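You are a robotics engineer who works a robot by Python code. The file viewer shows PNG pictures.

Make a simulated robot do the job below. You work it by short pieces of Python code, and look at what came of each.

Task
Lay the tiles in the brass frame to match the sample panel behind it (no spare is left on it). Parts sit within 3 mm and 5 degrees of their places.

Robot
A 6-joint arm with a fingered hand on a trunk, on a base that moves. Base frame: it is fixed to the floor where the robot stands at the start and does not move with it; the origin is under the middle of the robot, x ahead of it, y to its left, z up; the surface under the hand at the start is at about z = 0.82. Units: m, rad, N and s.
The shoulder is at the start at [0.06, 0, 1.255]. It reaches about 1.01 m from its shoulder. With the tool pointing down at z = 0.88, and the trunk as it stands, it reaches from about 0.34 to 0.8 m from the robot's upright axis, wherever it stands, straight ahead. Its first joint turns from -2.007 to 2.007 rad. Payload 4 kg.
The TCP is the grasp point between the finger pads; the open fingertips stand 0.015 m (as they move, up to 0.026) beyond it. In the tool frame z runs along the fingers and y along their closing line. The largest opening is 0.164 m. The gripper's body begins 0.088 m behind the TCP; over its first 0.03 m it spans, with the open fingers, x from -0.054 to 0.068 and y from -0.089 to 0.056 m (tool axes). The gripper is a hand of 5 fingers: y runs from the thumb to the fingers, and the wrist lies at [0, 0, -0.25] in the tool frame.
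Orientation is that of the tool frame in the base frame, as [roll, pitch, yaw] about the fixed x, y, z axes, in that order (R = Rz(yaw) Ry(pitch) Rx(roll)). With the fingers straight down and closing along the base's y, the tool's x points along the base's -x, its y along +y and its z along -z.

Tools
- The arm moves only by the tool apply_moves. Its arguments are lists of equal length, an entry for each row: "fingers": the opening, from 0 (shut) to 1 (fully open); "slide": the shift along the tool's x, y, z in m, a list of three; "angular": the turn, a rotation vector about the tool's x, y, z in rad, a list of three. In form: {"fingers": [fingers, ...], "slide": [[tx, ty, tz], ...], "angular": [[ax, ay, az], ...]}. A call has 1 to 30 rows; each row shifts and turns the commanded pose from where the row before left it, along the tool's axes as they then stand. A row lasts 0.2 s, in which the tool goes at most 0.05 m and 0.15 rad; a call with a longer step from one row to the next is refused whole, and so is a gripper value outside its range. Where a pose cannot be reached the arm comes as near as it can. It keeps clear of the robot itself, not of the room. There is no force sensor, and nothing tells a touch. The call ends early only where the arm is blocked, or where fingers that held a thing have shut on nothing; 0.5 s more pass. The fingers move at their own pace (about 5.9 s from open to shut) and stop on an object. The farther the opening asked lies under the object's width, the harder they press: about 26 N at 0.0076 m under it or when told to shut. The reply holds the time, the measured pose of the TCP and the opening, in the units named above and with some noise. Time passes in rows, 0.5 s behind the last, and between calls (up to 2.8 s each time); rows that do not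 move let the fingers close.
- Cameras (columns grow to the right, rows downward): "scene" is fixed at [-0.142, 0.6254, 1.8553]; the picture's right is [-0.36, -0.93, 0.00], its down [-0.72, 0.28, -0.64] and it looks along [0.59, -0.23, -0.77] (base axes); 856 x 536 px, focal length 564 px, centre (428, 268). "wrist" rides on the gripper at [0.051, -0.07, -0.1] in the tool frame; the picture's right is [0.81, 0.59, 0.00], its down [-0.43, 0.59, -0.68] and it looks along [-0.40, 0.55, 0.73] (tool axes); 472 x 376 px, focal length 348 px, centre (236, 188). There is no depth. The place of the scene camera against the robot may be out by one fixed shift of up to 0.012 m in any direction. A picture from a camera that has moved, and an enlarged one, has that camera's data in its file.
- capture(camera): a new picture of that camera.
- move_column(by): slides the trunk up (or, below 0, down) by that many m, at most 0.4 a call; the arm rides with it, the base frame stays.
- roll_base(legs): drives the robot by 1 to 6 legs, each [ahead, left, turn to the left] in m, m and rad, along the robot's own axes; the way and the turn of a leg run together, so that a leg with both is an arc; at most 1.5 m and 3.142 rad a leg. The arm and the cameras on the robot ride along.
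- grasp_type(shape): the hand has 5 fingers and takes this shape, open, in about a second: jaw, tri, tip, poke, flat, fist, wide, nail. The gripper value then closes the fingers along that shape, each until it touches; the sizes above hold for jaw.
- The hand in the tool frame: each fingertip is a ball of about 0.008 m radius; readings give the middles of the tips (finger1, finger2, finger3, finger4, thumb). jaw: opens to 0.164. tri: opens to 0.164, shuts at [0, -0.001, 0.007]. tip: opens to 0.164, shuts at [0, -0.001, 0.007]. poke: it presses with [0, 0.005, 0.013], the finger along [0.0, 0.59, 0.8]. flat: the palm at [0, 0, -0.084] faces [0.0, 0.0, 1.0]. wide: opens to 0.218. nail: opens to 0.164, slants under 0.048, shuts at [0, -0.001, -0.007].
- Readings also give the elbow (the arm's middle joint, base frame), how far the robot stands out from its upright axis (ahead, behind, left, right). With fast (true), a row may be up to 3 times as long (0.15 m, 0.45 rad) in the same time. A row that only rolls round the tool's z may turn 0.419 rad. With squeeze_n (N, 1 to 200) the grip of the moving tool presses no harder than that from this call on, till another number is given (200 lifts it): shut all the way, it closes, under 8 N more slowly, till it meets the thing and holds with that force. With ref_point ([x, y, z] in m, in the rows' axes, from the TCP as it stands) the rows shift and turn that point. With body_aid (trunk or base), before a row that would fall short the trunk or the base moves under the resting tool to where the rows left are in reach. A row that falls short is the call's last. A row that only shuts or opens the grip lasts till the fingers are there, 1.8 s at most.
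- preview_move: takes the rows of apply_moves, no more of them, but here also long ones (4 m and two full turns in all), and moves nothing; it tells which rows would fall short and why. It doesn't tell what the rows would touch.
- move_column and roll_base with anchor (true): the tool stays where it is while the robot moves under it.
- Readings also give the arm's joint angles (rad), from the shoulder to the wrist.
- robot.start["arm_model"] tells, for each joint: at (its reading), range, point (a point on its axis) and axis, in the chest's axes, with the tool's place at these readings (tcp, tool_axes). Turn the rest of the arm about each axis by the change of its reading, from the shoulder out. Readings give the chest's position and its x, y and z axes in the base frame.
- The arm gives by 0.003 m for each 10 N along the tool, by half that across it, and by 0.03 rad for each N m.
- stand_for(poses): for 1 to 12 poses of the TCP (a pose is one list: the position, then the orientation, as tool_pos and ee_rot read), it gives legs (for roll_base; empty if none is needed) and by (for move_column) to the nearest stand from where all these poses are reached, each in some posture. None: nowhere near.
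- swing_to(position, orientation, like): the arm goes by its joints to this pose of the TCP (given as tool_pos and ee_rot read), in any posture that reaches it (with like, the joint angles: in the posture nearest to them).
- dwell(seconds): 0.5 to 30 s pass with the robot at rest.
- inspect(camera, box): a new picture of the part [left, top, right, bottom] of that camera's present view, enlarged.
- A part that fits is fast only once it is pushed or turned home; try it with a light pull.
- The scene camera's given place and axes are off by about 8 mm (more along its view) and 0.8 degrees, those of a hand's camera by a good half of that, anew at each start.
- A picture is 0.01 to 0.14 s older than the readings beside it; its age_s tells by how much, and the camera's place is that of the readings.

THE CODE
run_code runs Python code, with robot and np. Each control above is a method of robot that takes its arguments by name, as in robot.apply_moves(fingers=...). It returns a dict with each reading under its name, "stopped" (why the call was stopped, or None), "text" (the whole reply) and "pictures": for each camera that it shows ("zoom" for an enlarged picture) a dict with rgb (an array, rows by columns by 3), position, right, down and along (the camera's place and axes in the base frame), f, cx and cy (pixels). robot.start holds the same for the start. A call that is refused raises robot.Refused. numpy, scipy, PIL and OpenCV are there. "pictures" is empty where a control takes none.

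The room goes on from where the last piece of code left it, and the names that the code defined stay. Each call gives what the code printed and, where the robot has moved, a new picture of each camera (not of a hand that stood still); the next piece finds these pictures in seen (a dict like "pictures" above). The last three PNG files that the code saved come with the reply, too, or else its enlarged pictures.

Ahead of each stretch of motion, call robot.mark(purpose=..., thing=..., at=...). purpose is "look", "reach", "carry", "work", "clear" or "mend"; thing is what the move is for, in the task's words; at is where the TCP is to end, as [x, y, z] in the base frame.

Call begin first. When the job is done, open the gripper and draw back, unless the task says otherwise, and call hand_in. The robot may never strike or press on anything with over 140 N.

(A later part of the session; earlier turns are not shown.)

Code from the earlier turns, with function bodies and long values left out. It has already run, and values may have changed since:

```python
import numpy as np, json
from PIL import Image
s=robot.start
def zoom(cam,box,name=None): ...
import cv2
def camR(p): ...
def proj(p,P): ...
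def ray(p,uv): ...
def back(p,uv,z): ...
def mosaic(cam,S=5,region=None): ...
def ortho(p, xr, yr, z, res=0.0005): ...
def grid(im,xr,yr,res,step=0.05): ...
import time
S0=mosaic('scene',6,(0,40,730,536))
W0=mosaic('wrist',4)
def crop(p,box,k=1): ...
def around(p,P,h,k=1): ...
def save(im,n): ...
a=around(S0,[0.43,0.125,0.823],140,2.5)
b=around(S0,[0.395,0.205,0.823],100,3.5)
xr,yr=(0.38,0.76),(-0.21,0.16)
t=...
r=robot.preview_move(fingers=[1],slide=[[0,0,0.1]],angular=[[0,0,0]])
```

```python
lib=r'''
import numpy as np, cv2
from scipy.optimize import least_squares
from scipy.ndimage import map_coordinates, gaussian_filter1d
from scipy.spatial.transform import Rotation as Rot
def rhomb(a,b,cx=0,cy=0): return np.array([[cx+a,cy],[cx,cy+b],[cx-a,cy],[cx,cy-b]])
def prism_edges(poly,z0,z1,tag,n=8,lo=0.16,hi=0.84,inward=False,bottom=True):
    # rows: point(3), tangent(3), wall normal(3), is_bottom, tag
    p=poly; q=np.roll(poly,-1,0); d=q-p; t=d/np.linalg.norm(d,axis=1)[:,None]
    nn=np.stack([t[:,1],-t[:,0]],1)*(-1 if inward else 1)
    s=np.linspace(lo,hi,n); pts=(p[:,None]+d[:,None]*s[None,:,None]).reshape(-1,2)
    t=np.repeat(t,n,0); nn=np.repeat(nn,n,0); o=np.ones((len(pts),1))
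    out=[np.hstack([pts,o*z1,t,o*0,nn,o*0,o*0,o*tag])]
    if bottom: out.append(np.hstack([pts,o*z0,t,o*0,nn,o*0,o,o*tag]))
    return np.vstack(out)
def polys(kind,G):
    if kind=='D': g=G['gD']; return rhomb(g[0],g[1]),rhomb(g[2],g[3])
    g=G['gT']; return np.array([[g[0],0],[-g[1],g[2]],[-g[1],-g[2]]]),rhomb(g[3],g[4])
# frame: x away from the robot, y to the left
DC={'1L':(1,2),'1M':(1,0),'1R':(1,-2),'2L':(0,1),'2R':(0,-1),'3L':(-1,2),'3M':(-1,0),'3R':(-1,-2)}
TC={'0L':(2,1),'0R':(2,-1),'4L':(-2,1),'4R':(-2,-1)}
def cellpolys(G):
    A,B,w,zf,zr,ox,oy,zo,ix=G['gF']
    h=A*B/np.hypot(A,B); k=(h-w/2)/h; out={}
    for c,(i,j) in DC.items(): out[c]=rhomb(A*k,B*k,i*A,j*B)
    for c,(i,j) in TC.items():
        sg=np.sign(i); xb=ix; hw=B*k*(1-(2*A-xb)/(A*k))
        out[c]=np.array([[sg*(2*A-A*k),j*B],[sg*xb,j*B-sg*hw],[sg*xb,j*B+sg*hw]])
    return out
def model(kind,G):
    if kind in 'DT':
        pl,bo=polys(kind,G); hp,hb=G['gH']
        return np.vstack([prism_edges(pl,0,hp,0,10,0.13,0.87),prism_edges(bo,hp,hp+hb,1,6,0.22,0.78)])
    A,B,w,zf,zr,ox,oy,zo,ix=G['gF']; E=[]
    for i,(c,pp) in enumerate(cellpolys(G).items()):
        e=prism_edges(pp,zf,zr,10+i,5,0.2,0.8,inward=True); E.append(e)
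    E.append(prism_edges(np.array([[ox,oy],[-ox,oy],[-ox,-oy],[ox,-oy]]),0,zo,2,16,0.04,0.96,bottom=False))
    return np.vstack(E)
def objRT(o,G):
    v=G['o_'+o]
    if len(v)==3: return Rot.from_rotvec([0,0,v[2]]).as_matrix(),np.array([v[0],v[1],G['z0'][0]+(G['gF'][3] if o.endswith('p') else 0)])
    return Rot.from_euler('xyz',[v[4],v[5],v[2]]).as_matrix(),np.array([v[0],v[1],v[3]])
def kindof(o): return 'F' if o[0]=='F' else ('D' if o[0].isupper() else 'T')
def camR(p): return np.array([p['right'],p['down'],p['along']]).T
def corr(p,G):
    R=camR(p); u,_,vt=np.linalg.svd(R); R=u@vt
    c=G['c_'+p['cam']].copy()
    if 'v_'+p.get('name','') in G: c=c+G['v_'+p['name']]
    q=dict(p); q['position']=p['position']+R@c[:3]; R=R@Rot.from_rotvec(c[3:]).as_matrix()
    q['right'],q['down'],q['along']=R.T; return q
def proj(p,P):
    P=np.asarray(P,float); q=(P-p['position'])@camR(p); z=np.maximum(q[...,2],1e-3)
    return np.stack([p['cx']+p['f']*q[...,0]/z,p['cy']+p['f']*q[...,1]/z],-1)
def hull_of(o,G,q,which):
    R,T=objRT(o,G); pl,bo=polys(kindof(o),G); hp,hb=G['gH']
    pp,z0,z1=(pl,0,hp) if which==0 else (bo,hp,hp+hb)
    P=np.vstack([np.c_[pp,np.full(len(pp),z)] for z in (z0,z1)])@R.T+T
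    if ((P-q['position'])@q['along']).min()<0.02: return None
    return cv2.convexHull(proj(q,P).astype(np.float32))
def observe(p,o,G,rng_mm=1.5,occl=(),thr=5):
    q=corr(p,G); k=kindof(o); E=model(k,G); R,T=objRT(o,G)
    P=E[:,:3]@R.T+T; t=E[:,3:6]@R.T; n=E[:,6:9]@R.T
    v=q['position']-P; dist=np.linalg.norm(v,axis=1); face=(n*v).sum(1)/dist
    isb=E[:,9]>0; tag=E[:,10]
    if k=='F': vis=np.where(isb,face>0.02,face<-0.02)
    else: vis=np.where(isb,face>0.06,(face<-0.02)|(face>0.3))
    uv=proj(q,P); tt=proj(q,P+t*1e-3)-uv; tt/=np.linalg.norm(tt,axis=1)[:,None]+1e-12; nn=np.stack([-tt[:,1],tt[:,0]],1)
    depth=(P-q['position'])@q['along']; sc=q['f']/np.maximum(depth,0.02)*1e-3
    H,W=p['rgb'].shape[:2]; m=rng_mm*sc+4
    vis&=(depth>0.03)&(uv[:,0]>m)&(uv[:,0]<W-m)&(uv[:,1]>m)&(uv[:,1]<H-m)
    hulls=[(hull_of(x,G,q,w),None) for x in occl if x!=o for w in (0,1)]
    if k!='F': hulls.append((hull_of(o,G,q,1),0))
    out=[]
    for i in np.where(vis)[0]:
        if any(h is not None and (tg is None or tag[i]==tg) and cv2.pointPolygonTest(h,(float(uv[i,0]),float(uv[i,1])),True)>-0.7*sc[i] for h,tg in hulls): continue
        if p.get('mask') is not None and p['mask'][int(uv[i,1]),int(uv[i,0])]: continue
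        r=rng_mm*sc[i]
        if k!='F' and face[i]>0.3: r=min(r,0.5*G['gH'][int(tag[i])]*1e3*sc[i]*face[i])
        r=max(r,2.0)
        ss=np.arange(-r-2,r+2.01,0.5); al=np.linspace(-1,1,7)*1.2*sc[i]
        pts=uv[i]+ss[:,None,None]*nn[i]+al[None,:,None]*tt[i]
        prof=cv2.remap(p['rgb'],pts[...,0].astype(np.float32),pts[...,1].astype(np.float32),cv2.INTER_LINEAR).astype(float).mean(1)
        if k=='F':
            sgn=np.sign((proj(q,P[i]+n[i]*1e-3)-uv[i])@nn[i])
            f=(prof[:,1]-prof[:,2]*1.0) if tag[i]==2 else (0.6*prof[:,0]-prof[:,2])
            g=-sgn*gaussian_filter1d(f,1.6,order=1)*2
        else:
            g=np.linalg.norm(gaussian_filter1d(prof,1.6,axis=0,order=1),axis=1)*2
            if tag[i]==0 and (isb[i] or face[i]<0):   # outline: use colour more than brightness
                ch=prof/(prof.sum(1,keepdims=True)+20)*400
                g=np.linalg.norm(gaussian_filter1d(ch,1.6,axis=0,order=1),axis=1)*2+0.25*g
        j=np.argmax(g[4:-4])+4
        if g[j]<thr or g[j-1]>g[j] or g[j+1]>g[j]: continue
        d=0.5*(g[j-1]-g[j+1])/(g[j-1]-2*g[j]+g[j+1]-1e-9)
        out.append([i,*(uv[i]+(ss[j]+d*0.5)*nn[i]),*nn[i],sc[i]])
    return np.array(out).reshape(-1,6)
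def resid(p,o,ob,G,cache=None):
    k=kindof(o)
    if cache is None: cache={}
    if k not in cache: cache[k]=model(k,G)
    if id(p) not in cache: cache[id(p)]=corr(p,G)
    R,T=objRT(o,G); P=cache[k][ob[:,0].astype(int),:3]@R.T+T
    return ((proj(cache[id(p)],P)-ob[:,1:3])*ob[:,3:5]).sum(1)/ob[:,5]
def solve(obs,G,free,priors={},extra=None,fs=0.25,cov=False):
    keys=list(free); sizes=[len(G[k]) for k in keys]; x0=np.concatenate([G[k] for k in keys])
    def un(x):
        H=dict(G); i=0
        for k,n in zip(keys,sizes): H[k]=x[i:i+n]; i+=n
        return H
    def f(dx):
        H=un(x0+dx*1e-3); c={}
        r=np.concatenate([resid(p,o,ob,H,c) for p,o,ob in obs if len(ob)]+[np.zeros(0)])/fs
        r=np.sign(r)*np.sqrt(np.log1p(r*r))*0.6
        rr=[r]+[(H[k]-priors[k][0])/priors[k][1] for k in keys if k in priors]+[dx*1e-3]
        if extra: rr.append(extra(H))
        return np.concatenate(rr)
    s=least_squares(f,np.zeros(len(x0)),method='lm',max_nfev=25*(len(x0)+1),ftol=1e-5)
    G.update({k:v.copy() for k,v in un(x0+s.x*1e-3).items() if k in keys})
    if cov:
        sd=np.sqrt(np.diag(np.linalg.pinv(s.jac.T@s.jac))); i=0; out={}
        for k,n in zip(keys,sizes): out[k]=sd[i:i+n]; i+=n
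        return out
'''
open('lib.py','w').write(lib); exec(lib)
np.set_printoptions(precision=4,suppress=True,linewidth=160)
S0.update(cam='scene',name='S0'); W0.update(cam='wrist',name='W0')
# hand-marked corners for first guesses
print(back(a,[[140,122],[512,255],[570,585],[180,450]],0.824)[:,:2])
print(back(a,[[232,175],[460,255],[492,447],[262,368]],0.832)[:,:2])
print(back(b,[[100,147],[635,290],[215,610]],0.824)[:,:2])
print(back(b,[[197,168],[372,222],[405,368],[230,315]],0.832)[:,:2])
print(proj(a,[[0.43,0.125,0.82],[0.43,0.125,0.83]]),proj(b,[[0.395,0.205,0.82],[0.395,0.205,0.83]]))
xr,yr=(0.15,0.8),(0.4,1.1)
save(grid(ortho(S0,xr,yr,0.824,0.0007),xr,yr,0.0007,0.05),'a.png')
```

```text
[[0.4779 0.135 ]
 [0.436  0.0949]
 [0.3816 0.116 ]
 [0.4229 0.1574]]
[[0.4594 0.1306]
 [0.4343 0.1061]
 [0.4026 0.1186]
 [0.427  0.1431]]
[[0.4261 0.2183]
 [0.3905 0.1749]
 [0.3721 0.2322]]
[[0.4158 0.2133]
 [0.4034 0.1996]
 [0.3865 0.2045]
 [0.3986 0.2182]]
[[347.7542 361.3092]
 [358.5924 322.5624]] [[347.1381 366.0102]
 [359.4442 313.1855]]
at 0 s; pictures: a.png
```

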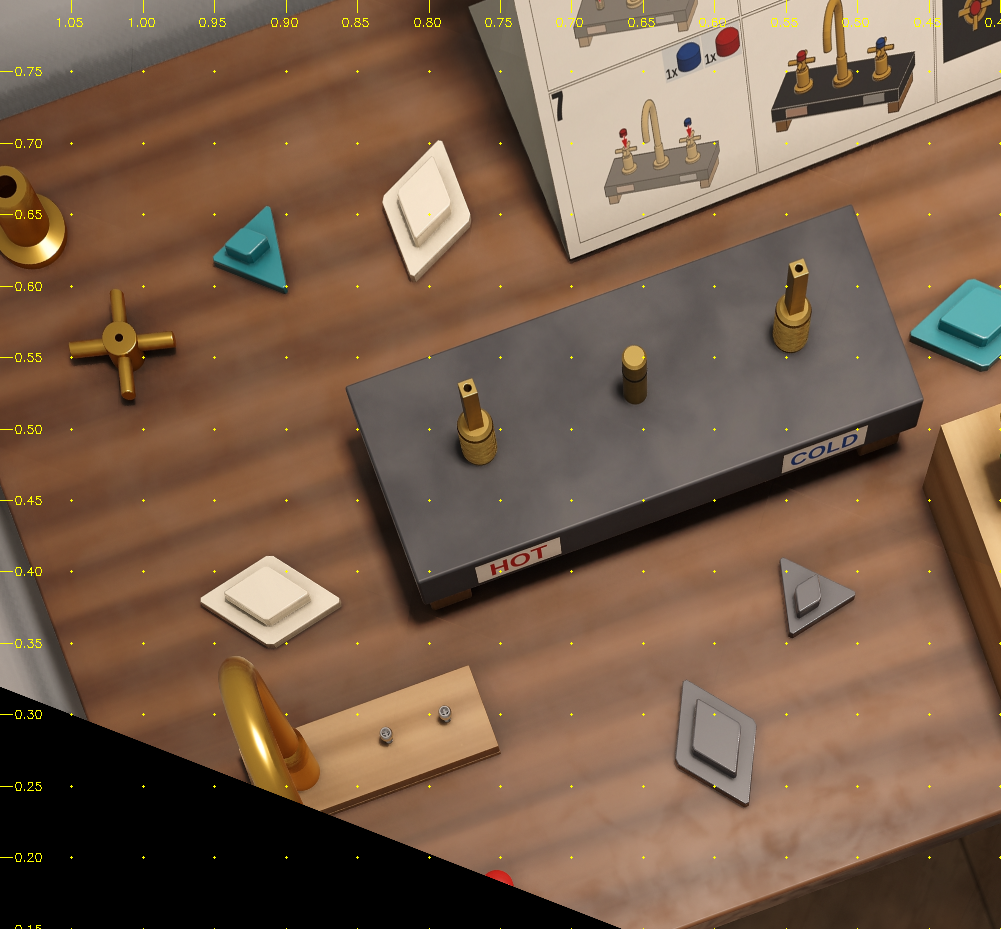

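```python
d2r=np.pi/180
G={'z0':np.array([0.82]),'gD':np.array([0.0505,0.0328,0.030,0.0195]),'gT':np.array([0.0275,0.021,0.031,0.0155,0.010]),'gH':np.array([0.005,0.008]),
   'gF':np.array([0.0527,0.0342,0.0022,0.008,0.011,0.123,0.118,0.013,0.1054]),'c_scene':np.zeros(6),'c_wrist':np.zeros(6)}
init={'T1':(0.429,0.1257,11.2),'T2':(0.650,0.269,65),'T3':(0.575,0.414,100),'W1':(0.653,0.802,-10),'W2':(0.379,0.911,90),'G2':(0.280,0.599,27),
      'w1':(0.400,0.209,17),'g2':(0.382,0.536,160),'g1':(0.501,0.269,-108)}
for k,v in init.items(): G['o_'+k]=np.array([v[0],v[1],v[2]*d2r])
G['o_F']=np.array([0.568,-0.0245,19.6*d2r])
def overlay(p,o,size=420,ob=None,mm=None):
    q=corr(p,G); R,T=objRT(o,G); k=kindof(o); mm=mm or {'D':62,'T':45,'F':170}[k]
    h=q['f']*mm*1e-3/((T-q['position'])@q['along']); u,v=proj(q,T+[0,0,0.005]); kk=size/(2*h)
    M=np.array([[kk,0,size/2-kk*u],[0,kk,size/2-kk*v]]); im=cv2.warpAffine(p['rgb'],M,(size,size),flags=cv2.INTER_CUBIC)
    E=model(k,G); P=E[:,:3]@R.T+T; n=E[:,6:9]@R.T; face=(n*(q['position']-P)).sum(1)
    vis=np.where(E[:,9]>0,face>0,(face<0)|(k!='F'))
    for x in proj(q,P[vis])*kk+M[:,2]:
        if abs(x).max()<5000: cv2.circle(im,tuple((x*16).astype(int).tolist()),24,(255,0,0),-1,cv2.LINE_AA,4)
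    if ob is not None:
        for x in ob[:,1:3]*kk+M[:,2]: cv2.circle(im,tuple((x*16).astype(int).tolist()),16,(0,255,0) if k!='F' else (0,0,255),-1,cv2.LINE_AA,4)
    cv2.putText(im,o+' '+p.get('name',''),(5,18),0,0.55,(255,255,0),1); return im
def fit1(p,o,rngs=(4,3,2,1.2),occl=(),pri={},thr=3):
    for r in rngs:
        ob=observe(p,o,G,r,occl,thr=thr); solve([(p,o,ob)],G,['o_'+o],pri,fs=max(0.25,r/4))
    e=resid(p,o,ob,G); return ob,np.median(abs(e))
def sheet(ims,nc=3):
    ims=list(ims)
    while len(ims)%nc: ims.append(np.zeros_like(ims[0]))
    return np.vstack([np.hstack(ims[i:i+nc]) for i in range(0,len(ims),nc)])
for o in init: fit1(S0,o)
for r in (2,1.5,1.2):
    obs=[(S0,o,observe(S0,o,G,r,thr=3)) for o in init]
    solve(obs,G,['gD','gT','gH']+['o_'+o for o in init])
print({k:G[k] for k in ('gD','gT','gH')})
for p,o,ob in obs: print(o,G['o_'+o][:2],G['o_'+o][2]/d2r,len(ob),np.median(abs(resid(p,o,ob,G))))
save(sheet([overlay(p,o,420,ob) for p,o,ob in obs]),'a.png')
fit1(S0,'F')
PF={'gF':(G['gF'].copy(),np.array([1,1,1,0.3,3,5,5,2,3])*1e-3)}
for r in (3,2,1.5,1.2):
    ob=observe(S0,'F',G,r); solve([(S0,'F',ob)],G,['gF','o_F'],PF)
print(G['gF'],G['o_F'],np.median(abs(resid(S0,'F',ob,G))))
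save(overlay(S0,'F',1200,ob),'b.png')
```

```text
{'gD': array([0.0501, 0.0321, 0.0289, 0.0191]), 'gT': array([0.0272, 0.0195, 0.0298, 0.0147, 0.0095]), 'gH': array([0.006 , 0.0097])}
T1 [0.4285 0.1264] 11.642952522378561 78 0.09749454950295304
T2 [0.6491 0.2695] 67.74912746715948 96 0.1343177919793104
T3 [0.5733 0.4158] 99.17982988792855 72 0.10892897216931707
W1 [0.6532 0.8014] -11.454994214453942 80 0.10767664277274858
W2 [0.3797 0.9101] 88.9532777702617 77 0.22151802502930054
G2 [0.2799 0.5989] 27.136029229289125 59 0.234891139091585
w1 [0.3987 0.2097] 17.89756367898899 55 0.1054805865259294
g2 [0.3794 0.5352] 154.6810720481914 70 0.11211414304359699
g1 [0.4988 0.2685] -106.42516133197847 72 0.07770363725328616
[0.0546 0.0344 0.0027 0.008  0.0122 0.1234 0.117  0.0129 0.1078] [ 0.569  -0.0242  0.3516] 0.047726190627838054
at 0 s; pictures: a.png, b.png
```

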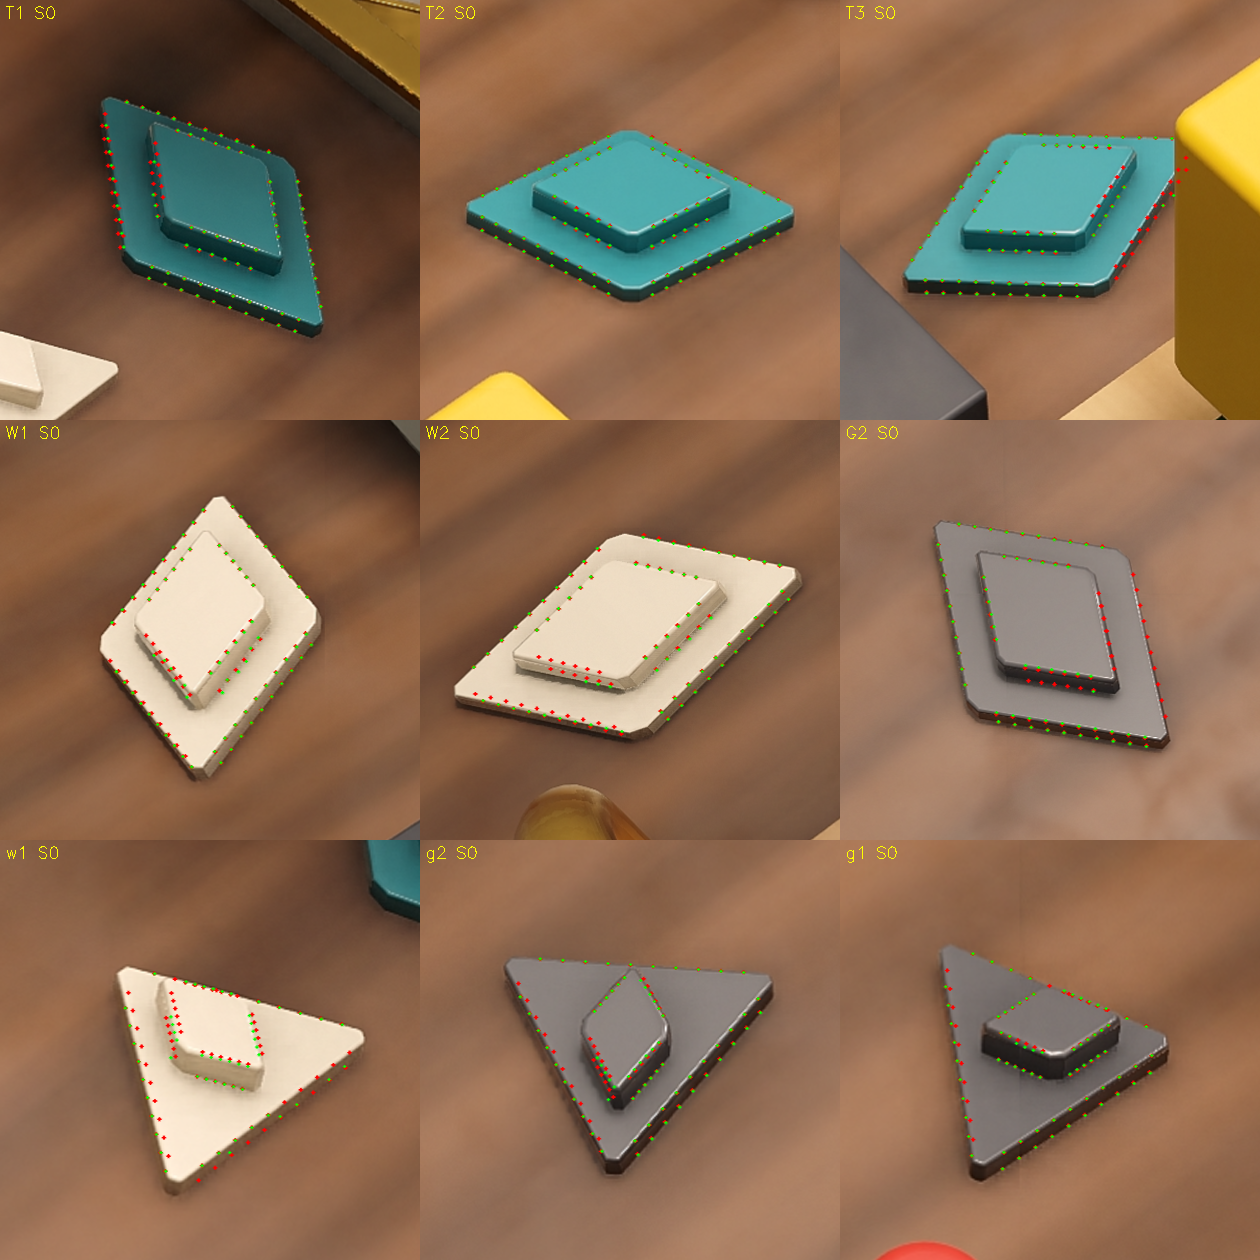

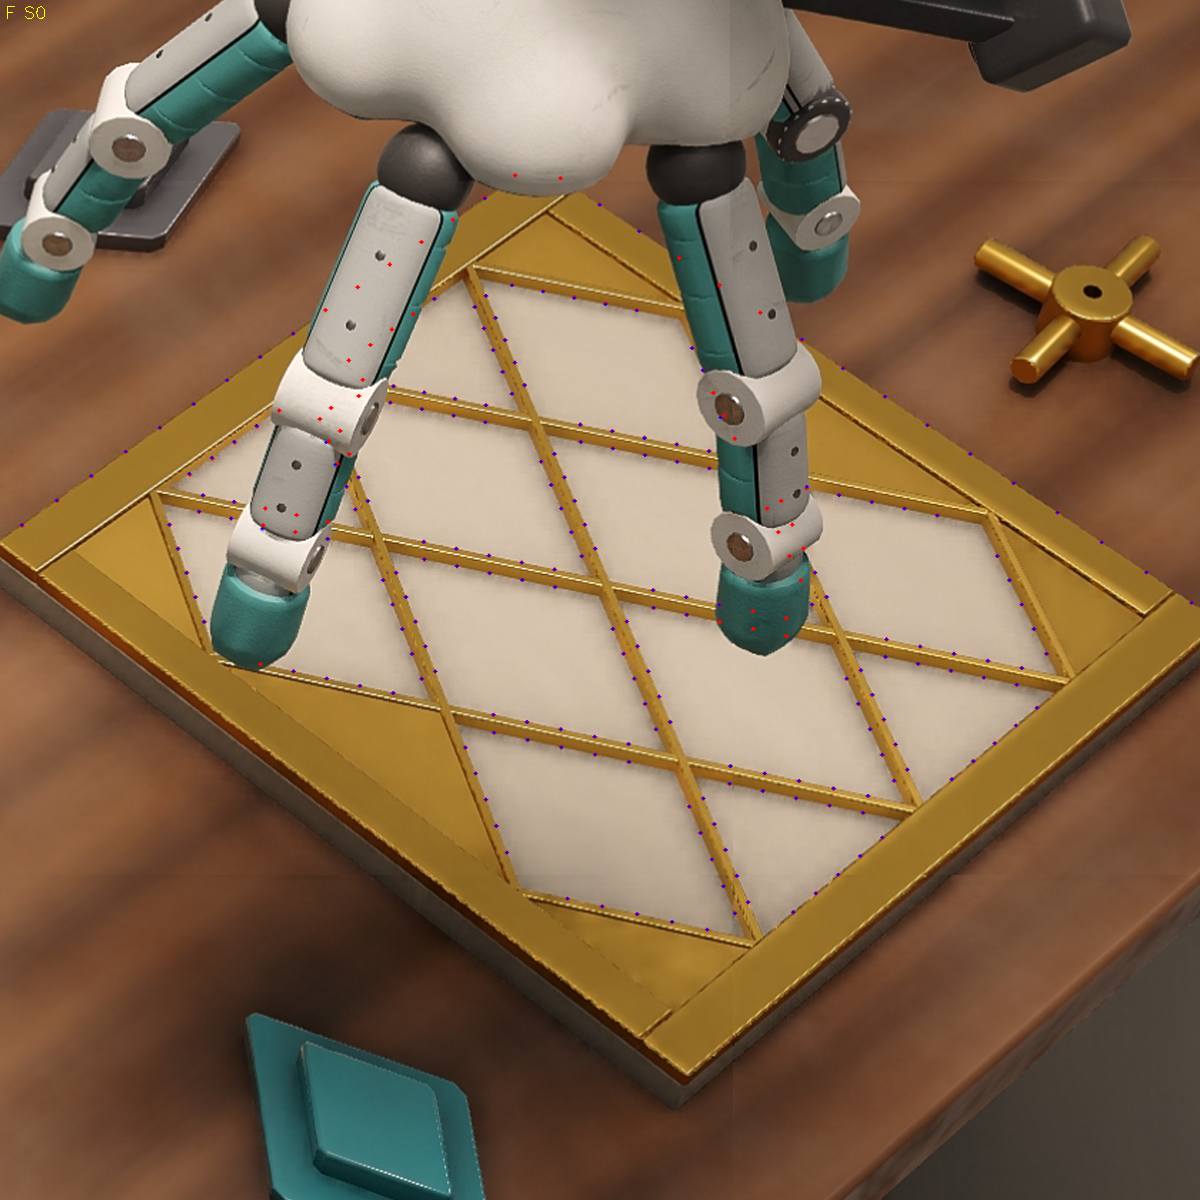

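```python
PRI={'c_scene':(np.zeros(6),np.array([.008,.008,.012,.012,.012,.012])),'c_wrist':(np.zeros(6),np.array([.004,.004,.005,.007,.007,.007])),
     'z0':(np.array([0.82]),np.array([0.01])),'gF':(G['gF'].copy(),np.array([1,1,1,3,3,5,5,3,3])*1e-3),'gH':(np.array([.006,.010]),np.array([.0003,.0003]))}
for r in (2.5,2,1.5,1.2):
    obsS=[(S0,o,observe(S0,o,G,r,thr=3)) for o in list(init)+['F']]
    solve(obsS,G,['gD','gT','gH','gF','c_scene','o_F']+['o_'+o for o in init],PRI)
print({k:G[k] for k in ('gD','gT','gH','gF','c_scene')})
keep={k:v.copy() for k,v in G.items()}
obsW=[]
for o,v in {'T2':(0.6595,0.2635,68),'T3':(0.582,0.410,99),'g1':(0.510,0.264,-106),'w1':(0.409,0.2015,18)}.items():
    G['o_'+o]=np.array([v[0],v[1],v[2]*d2r]); ob,e=fit1(W0,o,(4,4,3,2,1.5,1.2)); obsW.append((W0,o,ob)); print(o,G['o_'+o],e,len(ob),keep['o_'+o])
save(sheet([overlay(p,o,420,ob) for p,o,ob in obsW],2),'a.png')
G.update(keep)
fr=['c_scene','c_wrist','z0','o_F']+['o_'+o for o in init]
solve(obsS+obsW,G,fr,PRI,fs=8); solve(obsS+obsW,G,fr+['gD','gT','gF'],PRI,fs=1)
sd=solve(obsS+obsW,G,fr+['gD','gT','gF','gH'],PRI,cov=True)
for k in G: print(k,G[k],sd.get(k))
```

```text
{'gD': array([0.05  , 0.032 , 0.0289, 0.019 ]), 'gT': array([0.0275, 0.0193, 0.0299, 0.0148, 0.0095]), 'gH': array([0.0061, 0.0097]), 'gF': array([0.0549, 0.035 , 0.0028, 0.008 , 0.0121, 0.1235, 0.1184, 0.0134, 0.1083]), 'c_scene': array([ 0.    ,  0.0007,  0.002 ,  0.0047,  0.0087, -0.0071])}
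T2 [0.6617 0.2641 1.1839] 0.29728254537507154 71 [0.6521 0.2559 1.1928]
T3 [0.5833 0.4108 1.7356] 0.26614972573395146 59 [0.5749 0.4029 1.7423]
g1 [ 0.5092  0.2619 -1.8509] 0.10586033430692565 68 [ 0.5015  0.255  -1.8552]
w1 [0.4091 0.2015 0.3263] 0.21169944398858423 41 [0.4013 0.1955 0.3119]
z0 [0.8222] [4.881]
gD [0.0502 0.0321 0.029  0.019 ] [0.4193 0.2702 0.3329 0.2245]
gT [0.0276 0.0192 0.0299 0.0145 0.0095] [0.3276 0.2153 0.276  0.318  0.2032]
gH [0.006  0.0096] [0.1175 0.1211]
gF [0.0549 0.0349 0.0028 0.008  0.012  0.1235 0.1184 0.0134 0.1083] [0.4466 0.285  0.2368 2.0002 1.993  1.6976 2.7715 2.5737 0.884 ]
c_scene [-0.003  -0.0006  0.0013  0.0056  0.0059 -0.0092] [5.4005 4.1437 8.2043 1.2124 3.8837 4.2941]
c_wrist [ 0.     -0.0008 -0.0004  0.0032  0.0051  0.0037] [3.7444 3.5991 4.2989 2.4788 4.3603 4.2616]
o_T1 [0.436  0.1165 0.204 ] [4.0642 3.9717 7.2177]
o_T2 [0.656  0.2616 1.1965] [4.6907 4.4645 6.2345]
o_T3 [0.5782 0.4083 1.7425] [4.53   4.6577 6.5145]
o_W1 [ 0.6537  0.7937 -0.1931] [5.7166 6.7248 6.5933]
o_W2 [0.3796 0.9012 1.5749] [5.5462 7.0521 7.0114]
o_G2 [0.283  0.5907 0.4769] [4.5528 5.1114 7.0911]
o_w1 [0.4052 0.2005 0.3158] [4.0069 3.9303 8.3547]
o_g2 [0.3832 0.527  2.7082] [4.3707 4.8519 8.0014]
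o_g1 [ 0.5052  0.2604 -1.8523] [4.1739 4.1355 6.7692]
o_F [ 0.579  -0.0353  0.3579] [4.7816 4.652  5.5267]
at 0 s; pictures: a.png
```

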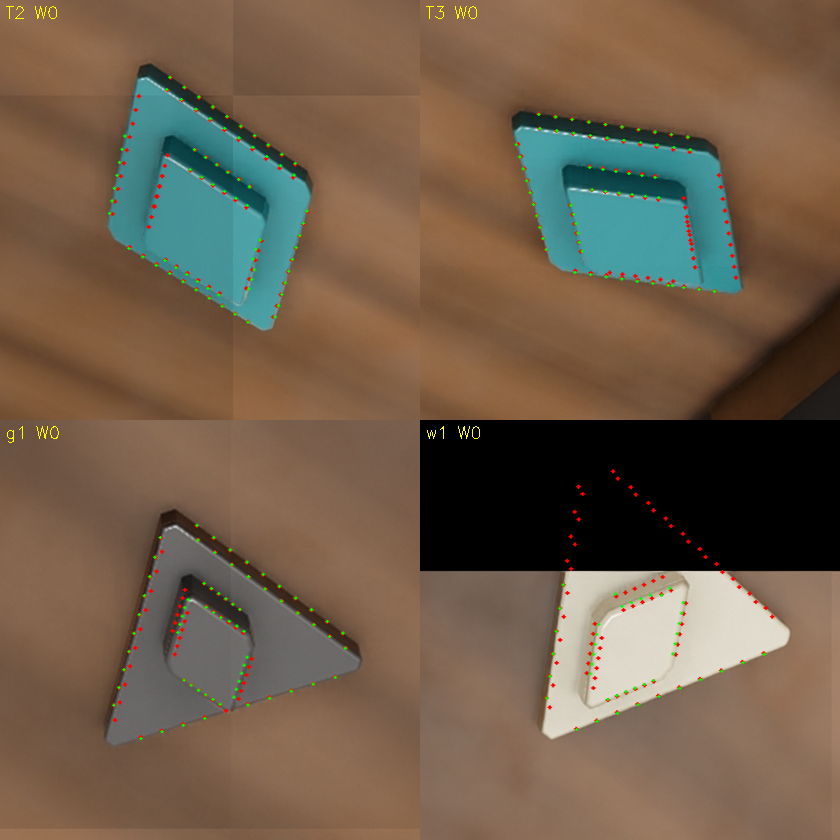

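```python
R0=np.diag([-1.,1,-1])
def Rz(a): return Rot.from_rotvec([0,0,a]).as_matrix()
def Rtool(psi): return Rz(psi)@R0
c36,s36=np.cos(36*d2r),np.sin(36*d2r); ca=0.7367; sa=np.sqrt(1-ca*ca)
Rm=np.array([[c36,s36,0],[-s36*ca,c36*ca,-sa],[-s36*sa,c36*sa,ca]]).T; tm=np.array([0.0509,-0.0701,-0.1003])
def toolpose(p):
    u,_,vt=np.linalg.svd(camR(p)); R=u@vt@Rm.T; return p['position']-R@tm,R
def now(): return toolpose(robot.capture(camera='wrist')['pictures']['wrist'])
def yawtilt(R):
    e=Rot.from_matrix(R@R0.T).as_euler('zxy'); return e
LOG=[]
ST={'p':now()[0],'psi':yawtilt(now()[1])[0],'f':1.0,'tilt':np.zeros(2)}
def Rfull(psi,tilt): return Rot.from_rotvec([tilt[0],tilt[1],0]).as_matrix()@Rtool(psi)
def plan(way,psi=None,f=None,tilt=None,vmax=0.042,wmax=0.13,n=None,rad=0.04,turn=(0,1),acc=0.012,fat=0.0,st=None):
    st=st or ST
    pts=[st['p']]+[np.array(w,float) for w in way]; psi=st['psi'] if psi is None else psi; f=st['f'] if f is None else f
    tilt=st['tilt'] if tilt is None else np.array(tilt)
    C=[pts[0]]
    for i in range(1,len(pts)-1):
        a,b,c=pts[i-1:i+2]; la,lc=np.linalg.norm(a-b),np.linalg.norm(c-b)
        ra=min(rad,la*(0.6 if i==1 else 0.5)); rc=min(rad,lc*(0.6 if i==len(pts)-2 else 0.5))
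        p0=b+(a-b)/la*ra; p2=b+(c-b)/lc*rc
        C+=[(1-t)**2*p0+2*t*(1-t)*b+t*t*p2 for t in np.linspace(0,1,12)]
    C=np.array(C+[pts[-1]]); L=np.r_[0,np.cumsum(np.linalg.norm(np.diff(C,axis=0),axis=1)+1e-9)]
    for N in range(n or 1,200):
        ramp=max(1,min(N/2,3.5)); k=np.arange(N)+0.5; v=np.minimum(1,np.minimum(k,N-k)/ramp); s=np.r_[0,np.cumsum(v)]/v.sum()
        w=np.clip((s-turn[0])/(turn[1]-turn[0]),0,1)
        ds=np.diff(s)*L[-1]
        if ds.max()<=vmax and np.diff(w).max()*np.hypot(psi-st['psi'],np.linalg.norm(tilt-st['tilt']))<=wmax and abs(np.diff(np.r_[0,ds,0])).max()<=acc: break
    P=np.stack([np.interp(s*L[-1],L,C[:,i]) for i in range(3)],1)
    Rs=[Rfull(st['psi']+(psi-st['psi'])*x,st['tilt']+(tilt-st['tilt'])*x) for x in w]
    rows=dict(fingers=[float(f if x>=fat else st['f']) for x in s[1:]],slide=[(Rs[i].T@(P[i+1]-P[i])).tolist() for i in range(N)],angular=[Rot.from_matrix(Rs[i].T@Rs[i+1]).as_rotvec().tolist() for i in range(N)])
    return rows,dict(p=P[-1],psi=psi,f=f,tilt=tilt)
def run(rows,end,quiet=False,**kw):
    global last
    N=len(rows['fingers'])
    for i in range(0,N,30):
        r=robot.apply_moves(**{k:v[i:i+30] for k,v in rows.items()},**kw)
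        if r['stopped']: break
    ST.update(end); last=r
    p,R=toolpose(r['pictures']['wrist']) if 'wrist' in r['pictures'] else now()
    LOG.append(({k:v for k,v in r.items() if k!='pictures'},p,R,dict(ST)))
    e=Rot.from_matrix(R@Rfull(ST['psi'],ST['tilt']).T).as_rotvec()
    print('rows',N,'t',r['clock'],'stopped',r['stopped'],'pos',p,'err mm',((p-ST['p'])*1e3).round(1),'rot err deg',(e/d2r).round(2),'open',r['opening'])
    if r['stopped']: print(r['text']); raise RuntimeError('stopped')
    return r
def go(way,kw={},**k): return run(*plan(way,**k),**kw)
def mark(purpose,thing,at): robot.mark(purpose=purpose,thing=thing,at=[float(x) for x in at])
x,y,th=G['o_T1']
mark('reach','teal diamond tile',[x,y,0.843])
r=robot.grasp_type(shape='tri'); print(r['text'])
r=go([[x,y,0.905]],psi=th,f=0.052/0.164,n=18); print(r['text'])
print(now())
```

```text
clock: 0.9
tool_pos: [0.4598, 0.1385, 1.1077]
ee_rot: [-3.14, -0.002, 3.14]
opening: 0.1639
shape: tri
fingertips: [[0.1121, -0.0362, -0.0098], [0.0528, 0.0724, 0.0073], [-0.0533, 0.0732, 0.0077], [-0.112, -0.0358, -0.0096], [0.0003, -0.0899, 0.008]]
joint angles: [-0.332, 0.159, 0.0, 2.138, 0.0, 0.846, -1.239]
elbow: [0.1488, 0.0323, 1.5986]
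trunk travel left (down, up): [-0.783, 0.207]
robot x, y, heading: [0.0018, -0.0014, 0.004]
stands out: [0.585, 0.308, 0.308, 0.308]
chest position: [0.0009, 0.0025, 1.2557]
chest axes: [[1.0, 0.0, -0.0009], [0.0, 1.0, -0.0013], [0.0009, 0.0013, 1.0]]
rows 18 t 5.5 stopped None pos [0.4359 0.1164 0.9052] err mm [-0.1 -0.2  0.2] rot err deg [-0.23  0.08  0.02] open 0.0522
clock: 5.5
tool_pos: [0.4354, 0.116, 0.9048]
ee_rot: [-3.137, -0.003, -2.937]
opening: 0.0522
shape: tri
fingertips: [[0.111, -0.0357, -0.0083], [0.0194, 0.0272, 0.0071], [-0.0198, 0.0267, 0.0066], [-0.1114, -0.0362, -0.0098], [0.0003, -0.0339, 0.0058]]
joint angles: [-0.302, 0.588, 0.0, 2.234, -0.009, 0.321, -1.464]
elbow: [0.2769, 0.0692, 1.529]
joints allow a turn about the tool's z of: [4.363, -1.571]
trunk travel left (down, up): [-0.783, 0.207]
robot x, y, heading: [0.0018, -0.0014, 0.004]
stands out: [0.564, 0.308, 0.308, 0.308]
chest position: [0.0013, 0.0026, 1.2557]
chest axes: [[1.0, 0.0, -0.0013], [0.0, 1.0, -0.0014], [0.0013, 0.0014, 1.0]]
(array([0.4359, 0.1164, 0.9052]), array([[-0.9792, -0.2029, -0.0014],
       [-0.2029,  0.9792, -0.0041],
       [ 0.0022, -0.0037, -1.    ]]))
at 6 s; pictures: scene, wrist
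```

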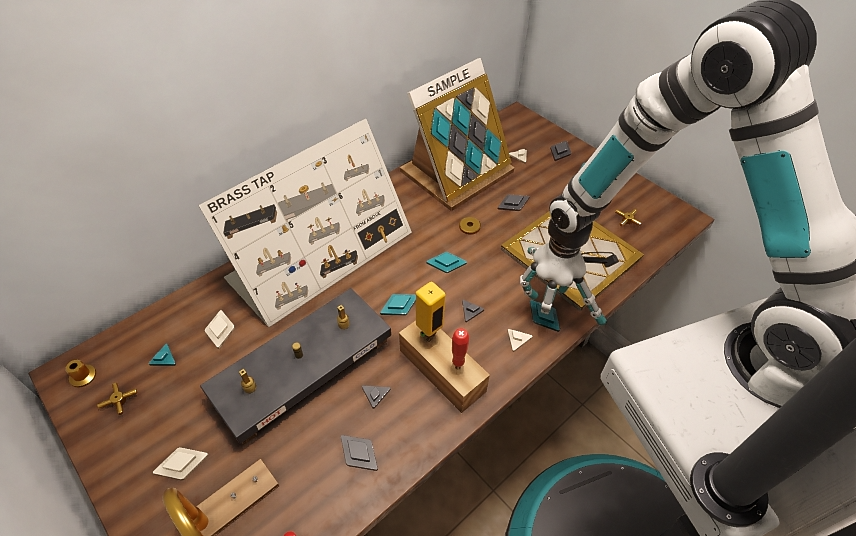

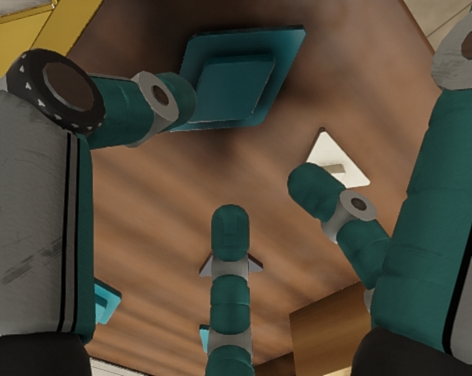

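```python
def mosaic(cam,S=3,region=None,name=''):
    base=robot.capture(camera=cam)['pictures'][cam]
    H,W=base['rgb'].shape[:2]; w,h=W/S,H/S
    x0,y0,x1,y1=[int(round(v)) for v in (region or (0,0,W,H))]; x0=max(x0,0); y0=max(y0,0); x1=min(x1,W); y1=min(y1,H)
    out=cv2.resize(base['rgb'][y0:y1,x0:x1],None,fx=S,fy=S,interpolation=cv2.INTER_CUBIC); ref=out.copy(); sz=out.shape[1::-1]
    nx=max(1,int(np.ceil((x1-x0)/w-0.02))); ny=max(1,int(np.ceil((y1-y0)/h-0.02)))
    for x in np.linspace(x0,max(x0,x1-w),nx):
        for y in np.linspace(y0,max(y0,y1-h),ny):
            xx=min(x,W-w); yy=min(y,H-h)
            p=zoom(cam,[max(0,int(xx)-1),max(0,int(yy)-1),min(W,int(xx+w)+2),min(H,int(yy+h)+2)])
            k=base['f']*S/p['f']
            M=np.array([[k,0,(base['cx']-x0)*S-0.5+k*(0.5-p['cx'])],[0,k,(base['cy']-y0)*S-0.5+k*(0.5-p['cy'])]])
            im=cv2.warpAffine(p['rgb'],M,sz,flags=cv2.INTER_LINEAR)
            m=cv2.warpAffine(np.full(p['rgb'].shape[:2],255,np.uint8),M,sz)==255
            g=ref[m].mean(0)/im[m].mean(0)
            out[m]=np.clip(im[m]*g,0,255)
    q=dict(base); q.update(rgb=out,f=base['f']*S,cx=(base['cx']-x0)*S-0.5,cy=(base['cy']-y0)*S-0.5,cam=cam,name=name)
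    if LOG: q['read']=LOG[-1][0]; q['tool']=LOG[-1][1:3]
    return q
Wa=mosaic('wrist',3,name='Wa'); Sa=mosaic('scene',6,(490,240,630,335),name='Sa'); Sb=mosaic('scene',6,(480,130,620,219),name='Sb')
def drawtips(p,r=0.008):
    q=corr(p,G); im=p['rgb'].copy(); T,R=p['tool']
    for t in p['read']['fingertips']:
        P=T+R@np.array(t); d=P-q['position']; L=np.linalg.norm(d); d/=L
        if d@q['along']<0.5: continue
        e1=np.cross(d,[0,0,1]); e1/=np.linalg.norm(e1); e2=np.cross(d,e1); an=np.linspace(0,6.283,24)
        for x in proj(q,P+r*(np.outer(np.cos(an),e1)+np.outer(np.sin(an),e2))): cv2.circle(im,tuple((x*16).astype(int).tolist()),20,(255,0,0),-1,cv2.LINE_AA,4)
    return im
save(drawtips(Wa),'a.png'); save(drawtips(Sa),'b.png'); save(Sb['rgb'],'c.png')
```

```text
at 6 s; pictures: a.png, b.png, c.png
```

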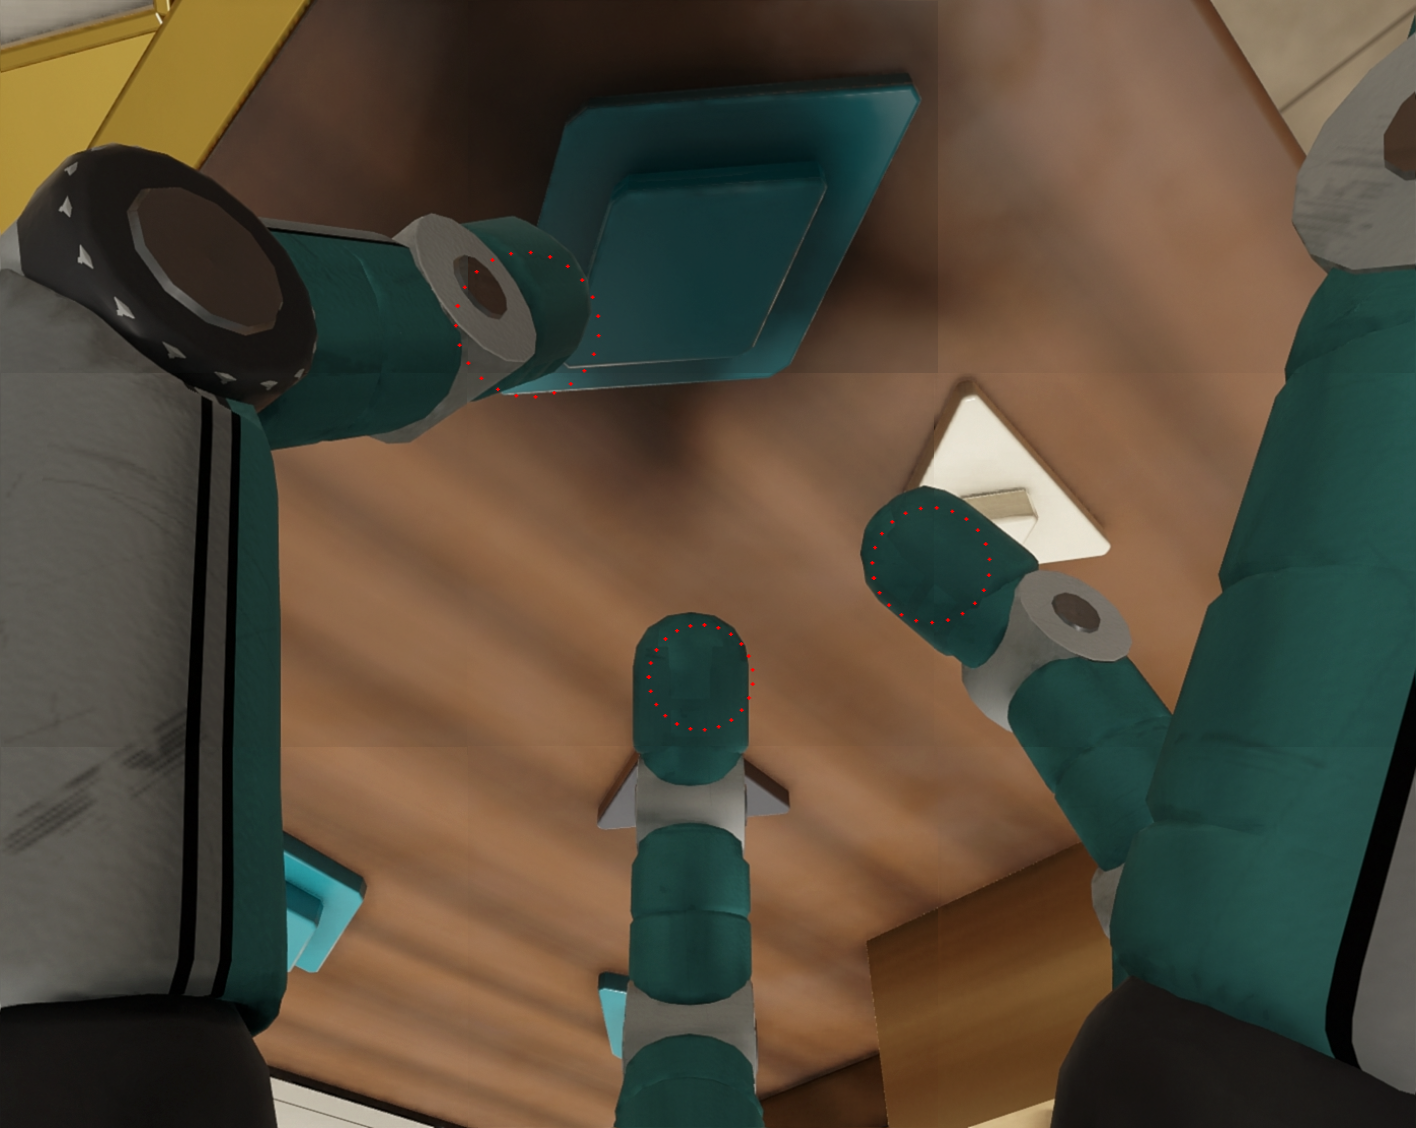

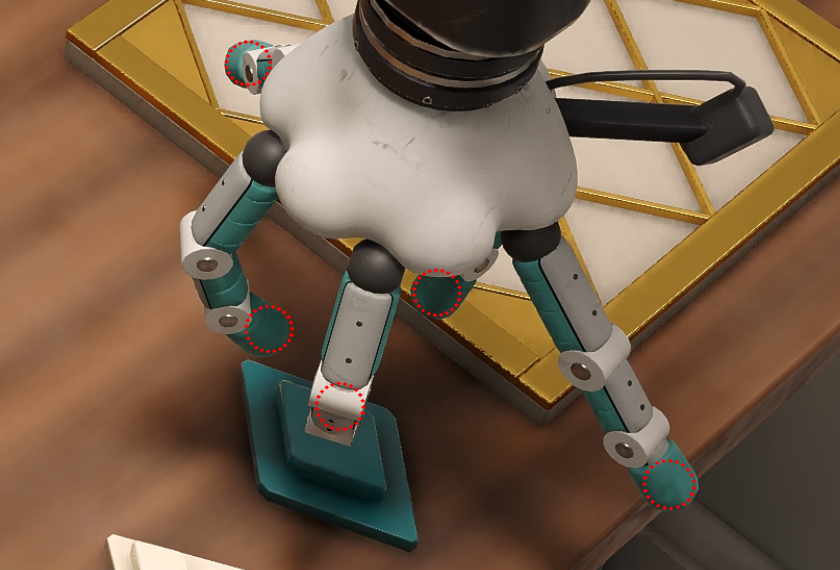

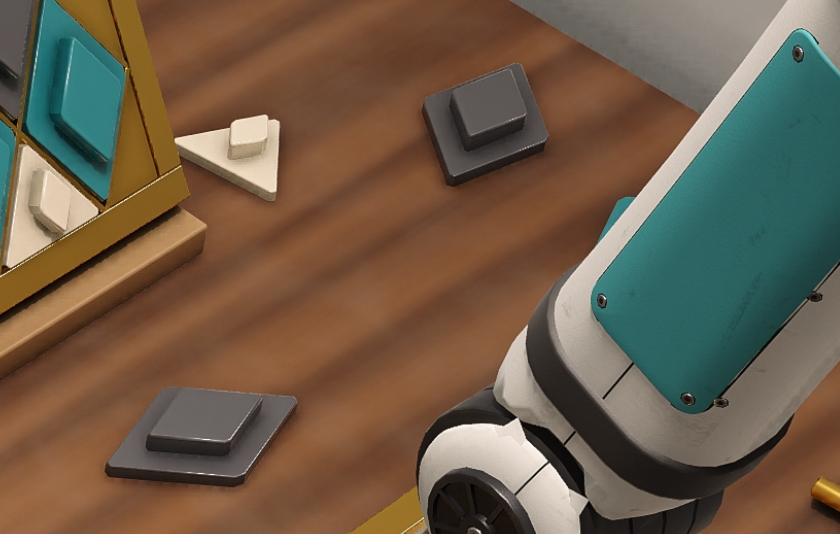

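```python
def tipsnom(r,z=0.0067): return {n:np.array([r*np.cos(a*d2r),r*np.sin(a*d2r),z]) for n,a in (('2',54),('3',126),('t',-90),('1',-18),('4',198))}
tn=tipsnom(0.0336); to=tipsnom(0.090,0.0072); ts=tipsnom(0.1174,-0.0095)
W0['tool']=toolpose(W0)
TIP=[(Wa,tn['3'],(691,670),0.7),(Wa,tn['2'],(926,551),0.7),(Wa,tn['t'],(512,310),1.0),(W0,to['3'],(925,1157),0.8),
     (Sa,ts['1'],(668,485),1.0),(Sa,ts['4'],(250,65),1.0),(Sa,tn['t'],(438,292),1.0),(Sa,tn['2'],(267,331),1.0)]
PLN=[(Wa,(691,720),0.156),(Wa,(690.2,900),0.145),(Wa,(688.5,1120),0.125),(W0,(925,1170),0.197),(W0,(920.5,1450),0.155)]
def extra(H):
    out=[]; cc={}
    def cq(p):
        if id(p) not in cc: cc[id(p)]=corr(p,H)
        return cc[id(p)]
    for p,t,uv,sg in TIP:
        q=cq(p); T,R=p['tool']; P=T+R@t
        out+=list((proj(q,P)-uv)*((P-q['position'])@q['along'])/q['f']*1e3/sg)
    for p,uv,d in PLN:
        q=cq(p); T,R=p['tool']; P=q['position']+ray(q,uv)*d
        out.append((R.T@(P-T))@Rm[:,0]*1e3/0.25)
    return np.array(out)
solve(obsS+obsW,G,fr,PRI,extra)
print(G['c_wrist'],G['c_scene'],G['z0'],G['o_T1'])
def polymask(p,pl):
    m=np.zeros(p['rgb'].shape[:2],np.uint8)
    for x in pl: cv2.fillPoly(m,[np.array(x,np.int32)],1)
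    return m>0
SIDE=[(1416,30),(1350,70),(1280,200),(1295,280),(1270,370),(1205,580),(1130,800),(1085,870),(1095,1000),(1040,1128),(1416,1128)]
MH=[[(0,200),(60,135),(160,135),(275,205),(430,200),(530,205),(600,270),(595,345),(500,405),(410,455),(290,460),(300,1000),(290,1128),(0,1128)],
    [(622,640),(660,602),(730,602),(762,650),(775,1128),(605,1128)],[(850,540),(900,477),(950,477),(1140,610),(1200,720),(1100,900),(950,690),(855,590)],SIDE]
Wa['mask']=polymask(Wa,MH)
def lock(p,o,rngs=(4,3,2,1.2),occl=(),six=False,thr=2):
    k=G['o_'+o].copy(); ob,e=fit1(p,o,rngs,occl,{'o_'+o:(k,np.array([.004,.004,.03]))},thr=thr); v=G['o_'+o]; G['o_'+o]=k
    print(p['name'],o,len(ob),round(e,3),'shift',((v-k)*[1e3,1e3,57.3]).round(2)); return (p,o,ob)
obsA=[lock(Wa,o) for o in ('T1','w1','g1','T2')]
OBS=obsS+obsW+obsA
geo=['gD','gT','gF','gH']
solve(OBS,G,fr+geo,PRI,extra,fs=1)
OBS=[(p,o,observe(p,o,G,1.5,thr=2)) for p,o,_ in OBS]
sd=solve(OBS,G,fr+geo,PRI,extra,cov=True)
for k in G: print(k,G[k],sd.get(k))
save(sheet([overlay(p,o,500,ob) for p,o,ob in OBS[-4:]],2),'a.png')
```

```text
[-0.0011  0.0026 -0.0062  0.0218  0.0221 -0.0033] [ 0.0154  0.0117 -0.0016  0.0089 -0.0055 -0.0214] [0.8201] [0.4298 0.1137 0.2191]
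Wa T1 54 0.386 shift [ 4.71 -0.25  1.4 ]
Wa w1 26 0.03 shift [5.32 0.6  0.35]
Wa g1 6 0.074 shift [-1.05  2.81 -0.29]
Wa T2 24 0.128 shift [ 3.28 -0.82 -0.02]
z0 [0.8208] [0.5631]
gD [0.05   0.032  0.0289 0.0188] [0.1726 0.1093 0.2333 0.154 ]
gT [0.0273 0.0192 0.0298 0.0144 0.0093] [0.2435 0.1542 0.1572 0.2906 0.1955]
gH [0.0059 0.0096] [0.1084 0.1012]
gF [0.0546 0.0346 0.0032 0.0084 0.0117 0.1229 0.1179 0.013  0.1076] [0.1745 0.122  0.2662 1.9995 1.9933 1.5745 2.7156 2.538  0.3497]
c_scene [ 0.021   0.0171  0.0096  0.0148 -0.0084 -0.0196] [3.211  1.8573 2.5497 1.3788 2.5111 2.2719]
c_wrist [-0.      0.0023 -0.0037  0.0218  0.0143 -0.0067] [0.4826 0.4774 0.5804 1.4676 2.4737 1.9548]
o_T1 [0.4327 0.1137 0.2251] [0.3633 0.3945 4.6273]
o_T2 [0.6495 0.2595 1.2151] [0.6708 0.7874 4.334 ]
o_T3 [0.5692 0.404  1.7603] [0.9046 0.8801 4.7029]
o_W1 [ 0.6384  0.7875 -0.1719] [2.0057 1.6669 4.7139]
o_W2 [0.3631 0.889  1.5957] [2.1733 1.9095 5.0076]
o_G2 [0.2724 0.5795 0.502 ] [1.3152 1.3373 5.5658]
o_w1 [0.4003 0.196  0.3358] [0.3887 0.4979 6.0019]
o_g2 [0.373  0.5186 2.7247] [1.1334 1.1069 6.5957]
o_g1 [ 0.4989  0.2565 -1.8364] [0.5091 0.5712 5.2828]
o_F [ 0.5773 -0.0352  0.3692] [1.6049 1.4278 2.9883]
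at 6 s; pictures: a.png
```

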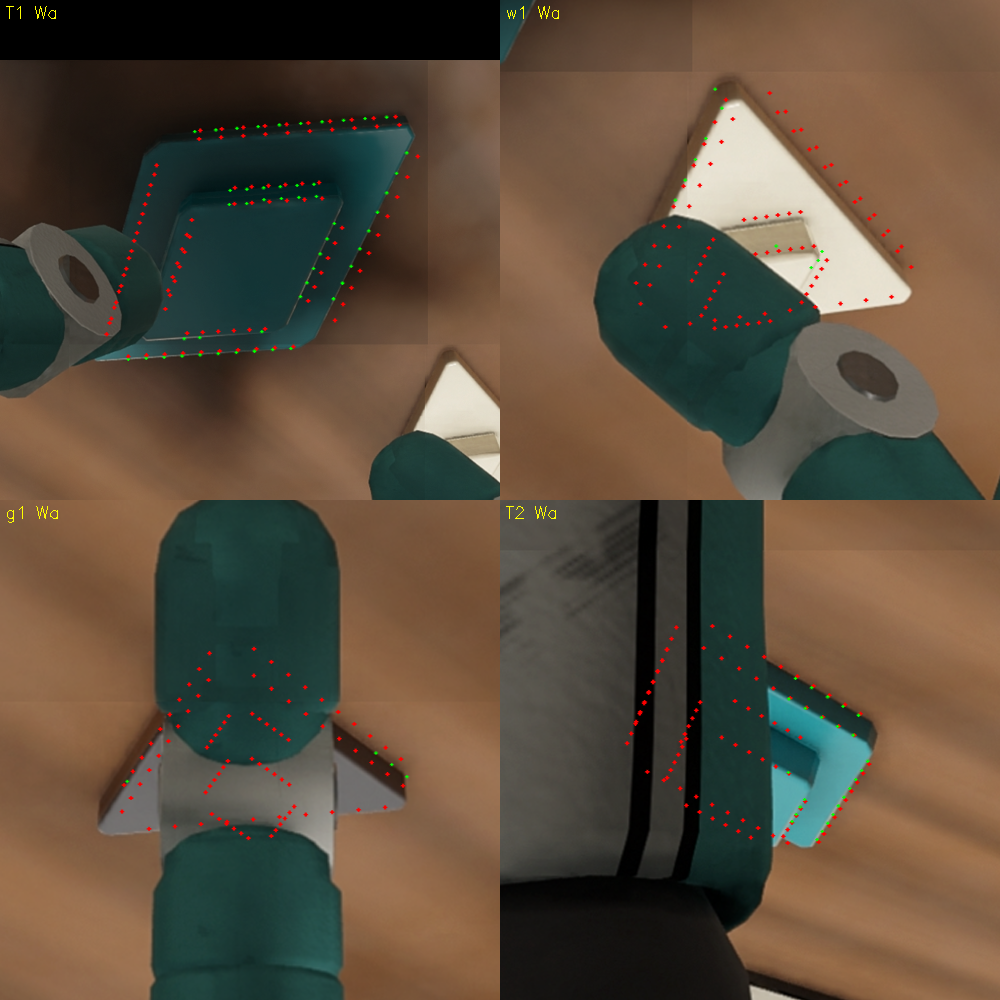

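```python
def rep(OBS):
    print(' '.join('%s/%s:%d:%.2f'%(p['name'],o,len(ob),np.median(abs(resid(p,o,ob,G)))) for p,o,ob in OBS if len(ob)))
OBS=obsS+obsW+obsA
for ex in (extra,None):
    for fs in (6,2,0.7,0.25): sd=solve(OBS,G,fr+geo,PRI,ex,fs=fs,cov=True)
    for k in ('c_wrist','c_scene','z0','o_T1','gD'): print(k,G[k],sd[k])
    print(extra(G).round(1)); rep(OBS)
save(sheet([overlay(p,o,500,ob) for p,o,ob in OBS[-4:]],2),'a.png')
```

```text
c_wrist [-0.0002  0.0031 -0.0041  0.0251  0.0153 -0.0068] [0.4794 0.53   0.6864 1.8667 2.4166 1.9894]
c_scene [ 0.0173  0.0128 -0.      0.01   -0.0071 -0.0234] [3.2159 1.7228 3.274  1.2288 2.5003 2.3341]
z0 [0.8168] [0.607]
o_T1 [0.4352 0.1143 0.2244] [0.2992 0.4126 5.6696]
gD [0.0502 0.0322 0.0291 0.0189] [0.2059 0.1255 0.2519 0.171 ]
[ 0.3  0.8 -1.8  2.5  1.9  1.3 -0.7  1.1 -4.3 -4.1 -3.8 -5.6 -5.5 -3.6 20.  21.3 -0.6 -0.4 -0.6  2.2  0.4]
S0/T1:74:0.18 S0/T2:96:0.12 S0/T3:70:0.09 S0/W1:80:0.13 S0/W2:80:0.09 S0/G2:63:0.30 S0/w1:46:0.47 S0/g2:69:0.15 S0/g1:72:0.07 S0/F:214:0.06 W0/T2:71:0.15 W0/T3:59:0.14 W0/g1:68:0.22 W0/w1:41:0.50 Wa/T1:54:0.39 Wa/w1:26:3.21 Wa/g1:6:0.19 Wa/T2:24:0.33
c_wrist [ 0.0015  0.003   0.0047  0.0029  0.0035 -0.0006] [1.8259 2.8064 3.1565 1.7343 4.0251 3.6918]
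c_scene [-0.0067  0.0004 -0.0093  0.0052  0.0009 -0.0125] [4.9383 3.4573 4.212  1.1715 3.391  4.0082]
z0 [0.8165] [3.8461]
o_T1 [0.4406 0.1218 0.2156] [1.8749 1.9975 6.2583]
gD [0.0509 0.0326 0.0295 0.0193] [0.1731 0.1034 0.2511 0.1613]
[ 0.7 -3.1  1.1 -2.5 -0.2 -3.5  0.5 -1.7  7.8 -1.7  7.5 -1.   6.3 -0.1 33.2 25.2 -1.9 -1.7 -1.4 -1.8 -2.1]
S0/T1:74:0.12 S0/T2:96:0.11 S0/T3:70:0.13 S0/W1:80:0.13 S0/W2:80:0.10 S0/G2:63:0.27 S0/w1:46:0.35 S0/g2:69:0.14 S0/g1:72:0.11 S0/F:214:0.02 W0/T2:71:0.12 W0/T3:59:0.14 W0/g1:68:0.14 W0/w1:41:0.17 Wa/T1:54:0.19 Wa/w1:26:0.12 Wa/g1:6:4.08 Wa/T2:24:1.23
at 6 s; pictures: a.png
```

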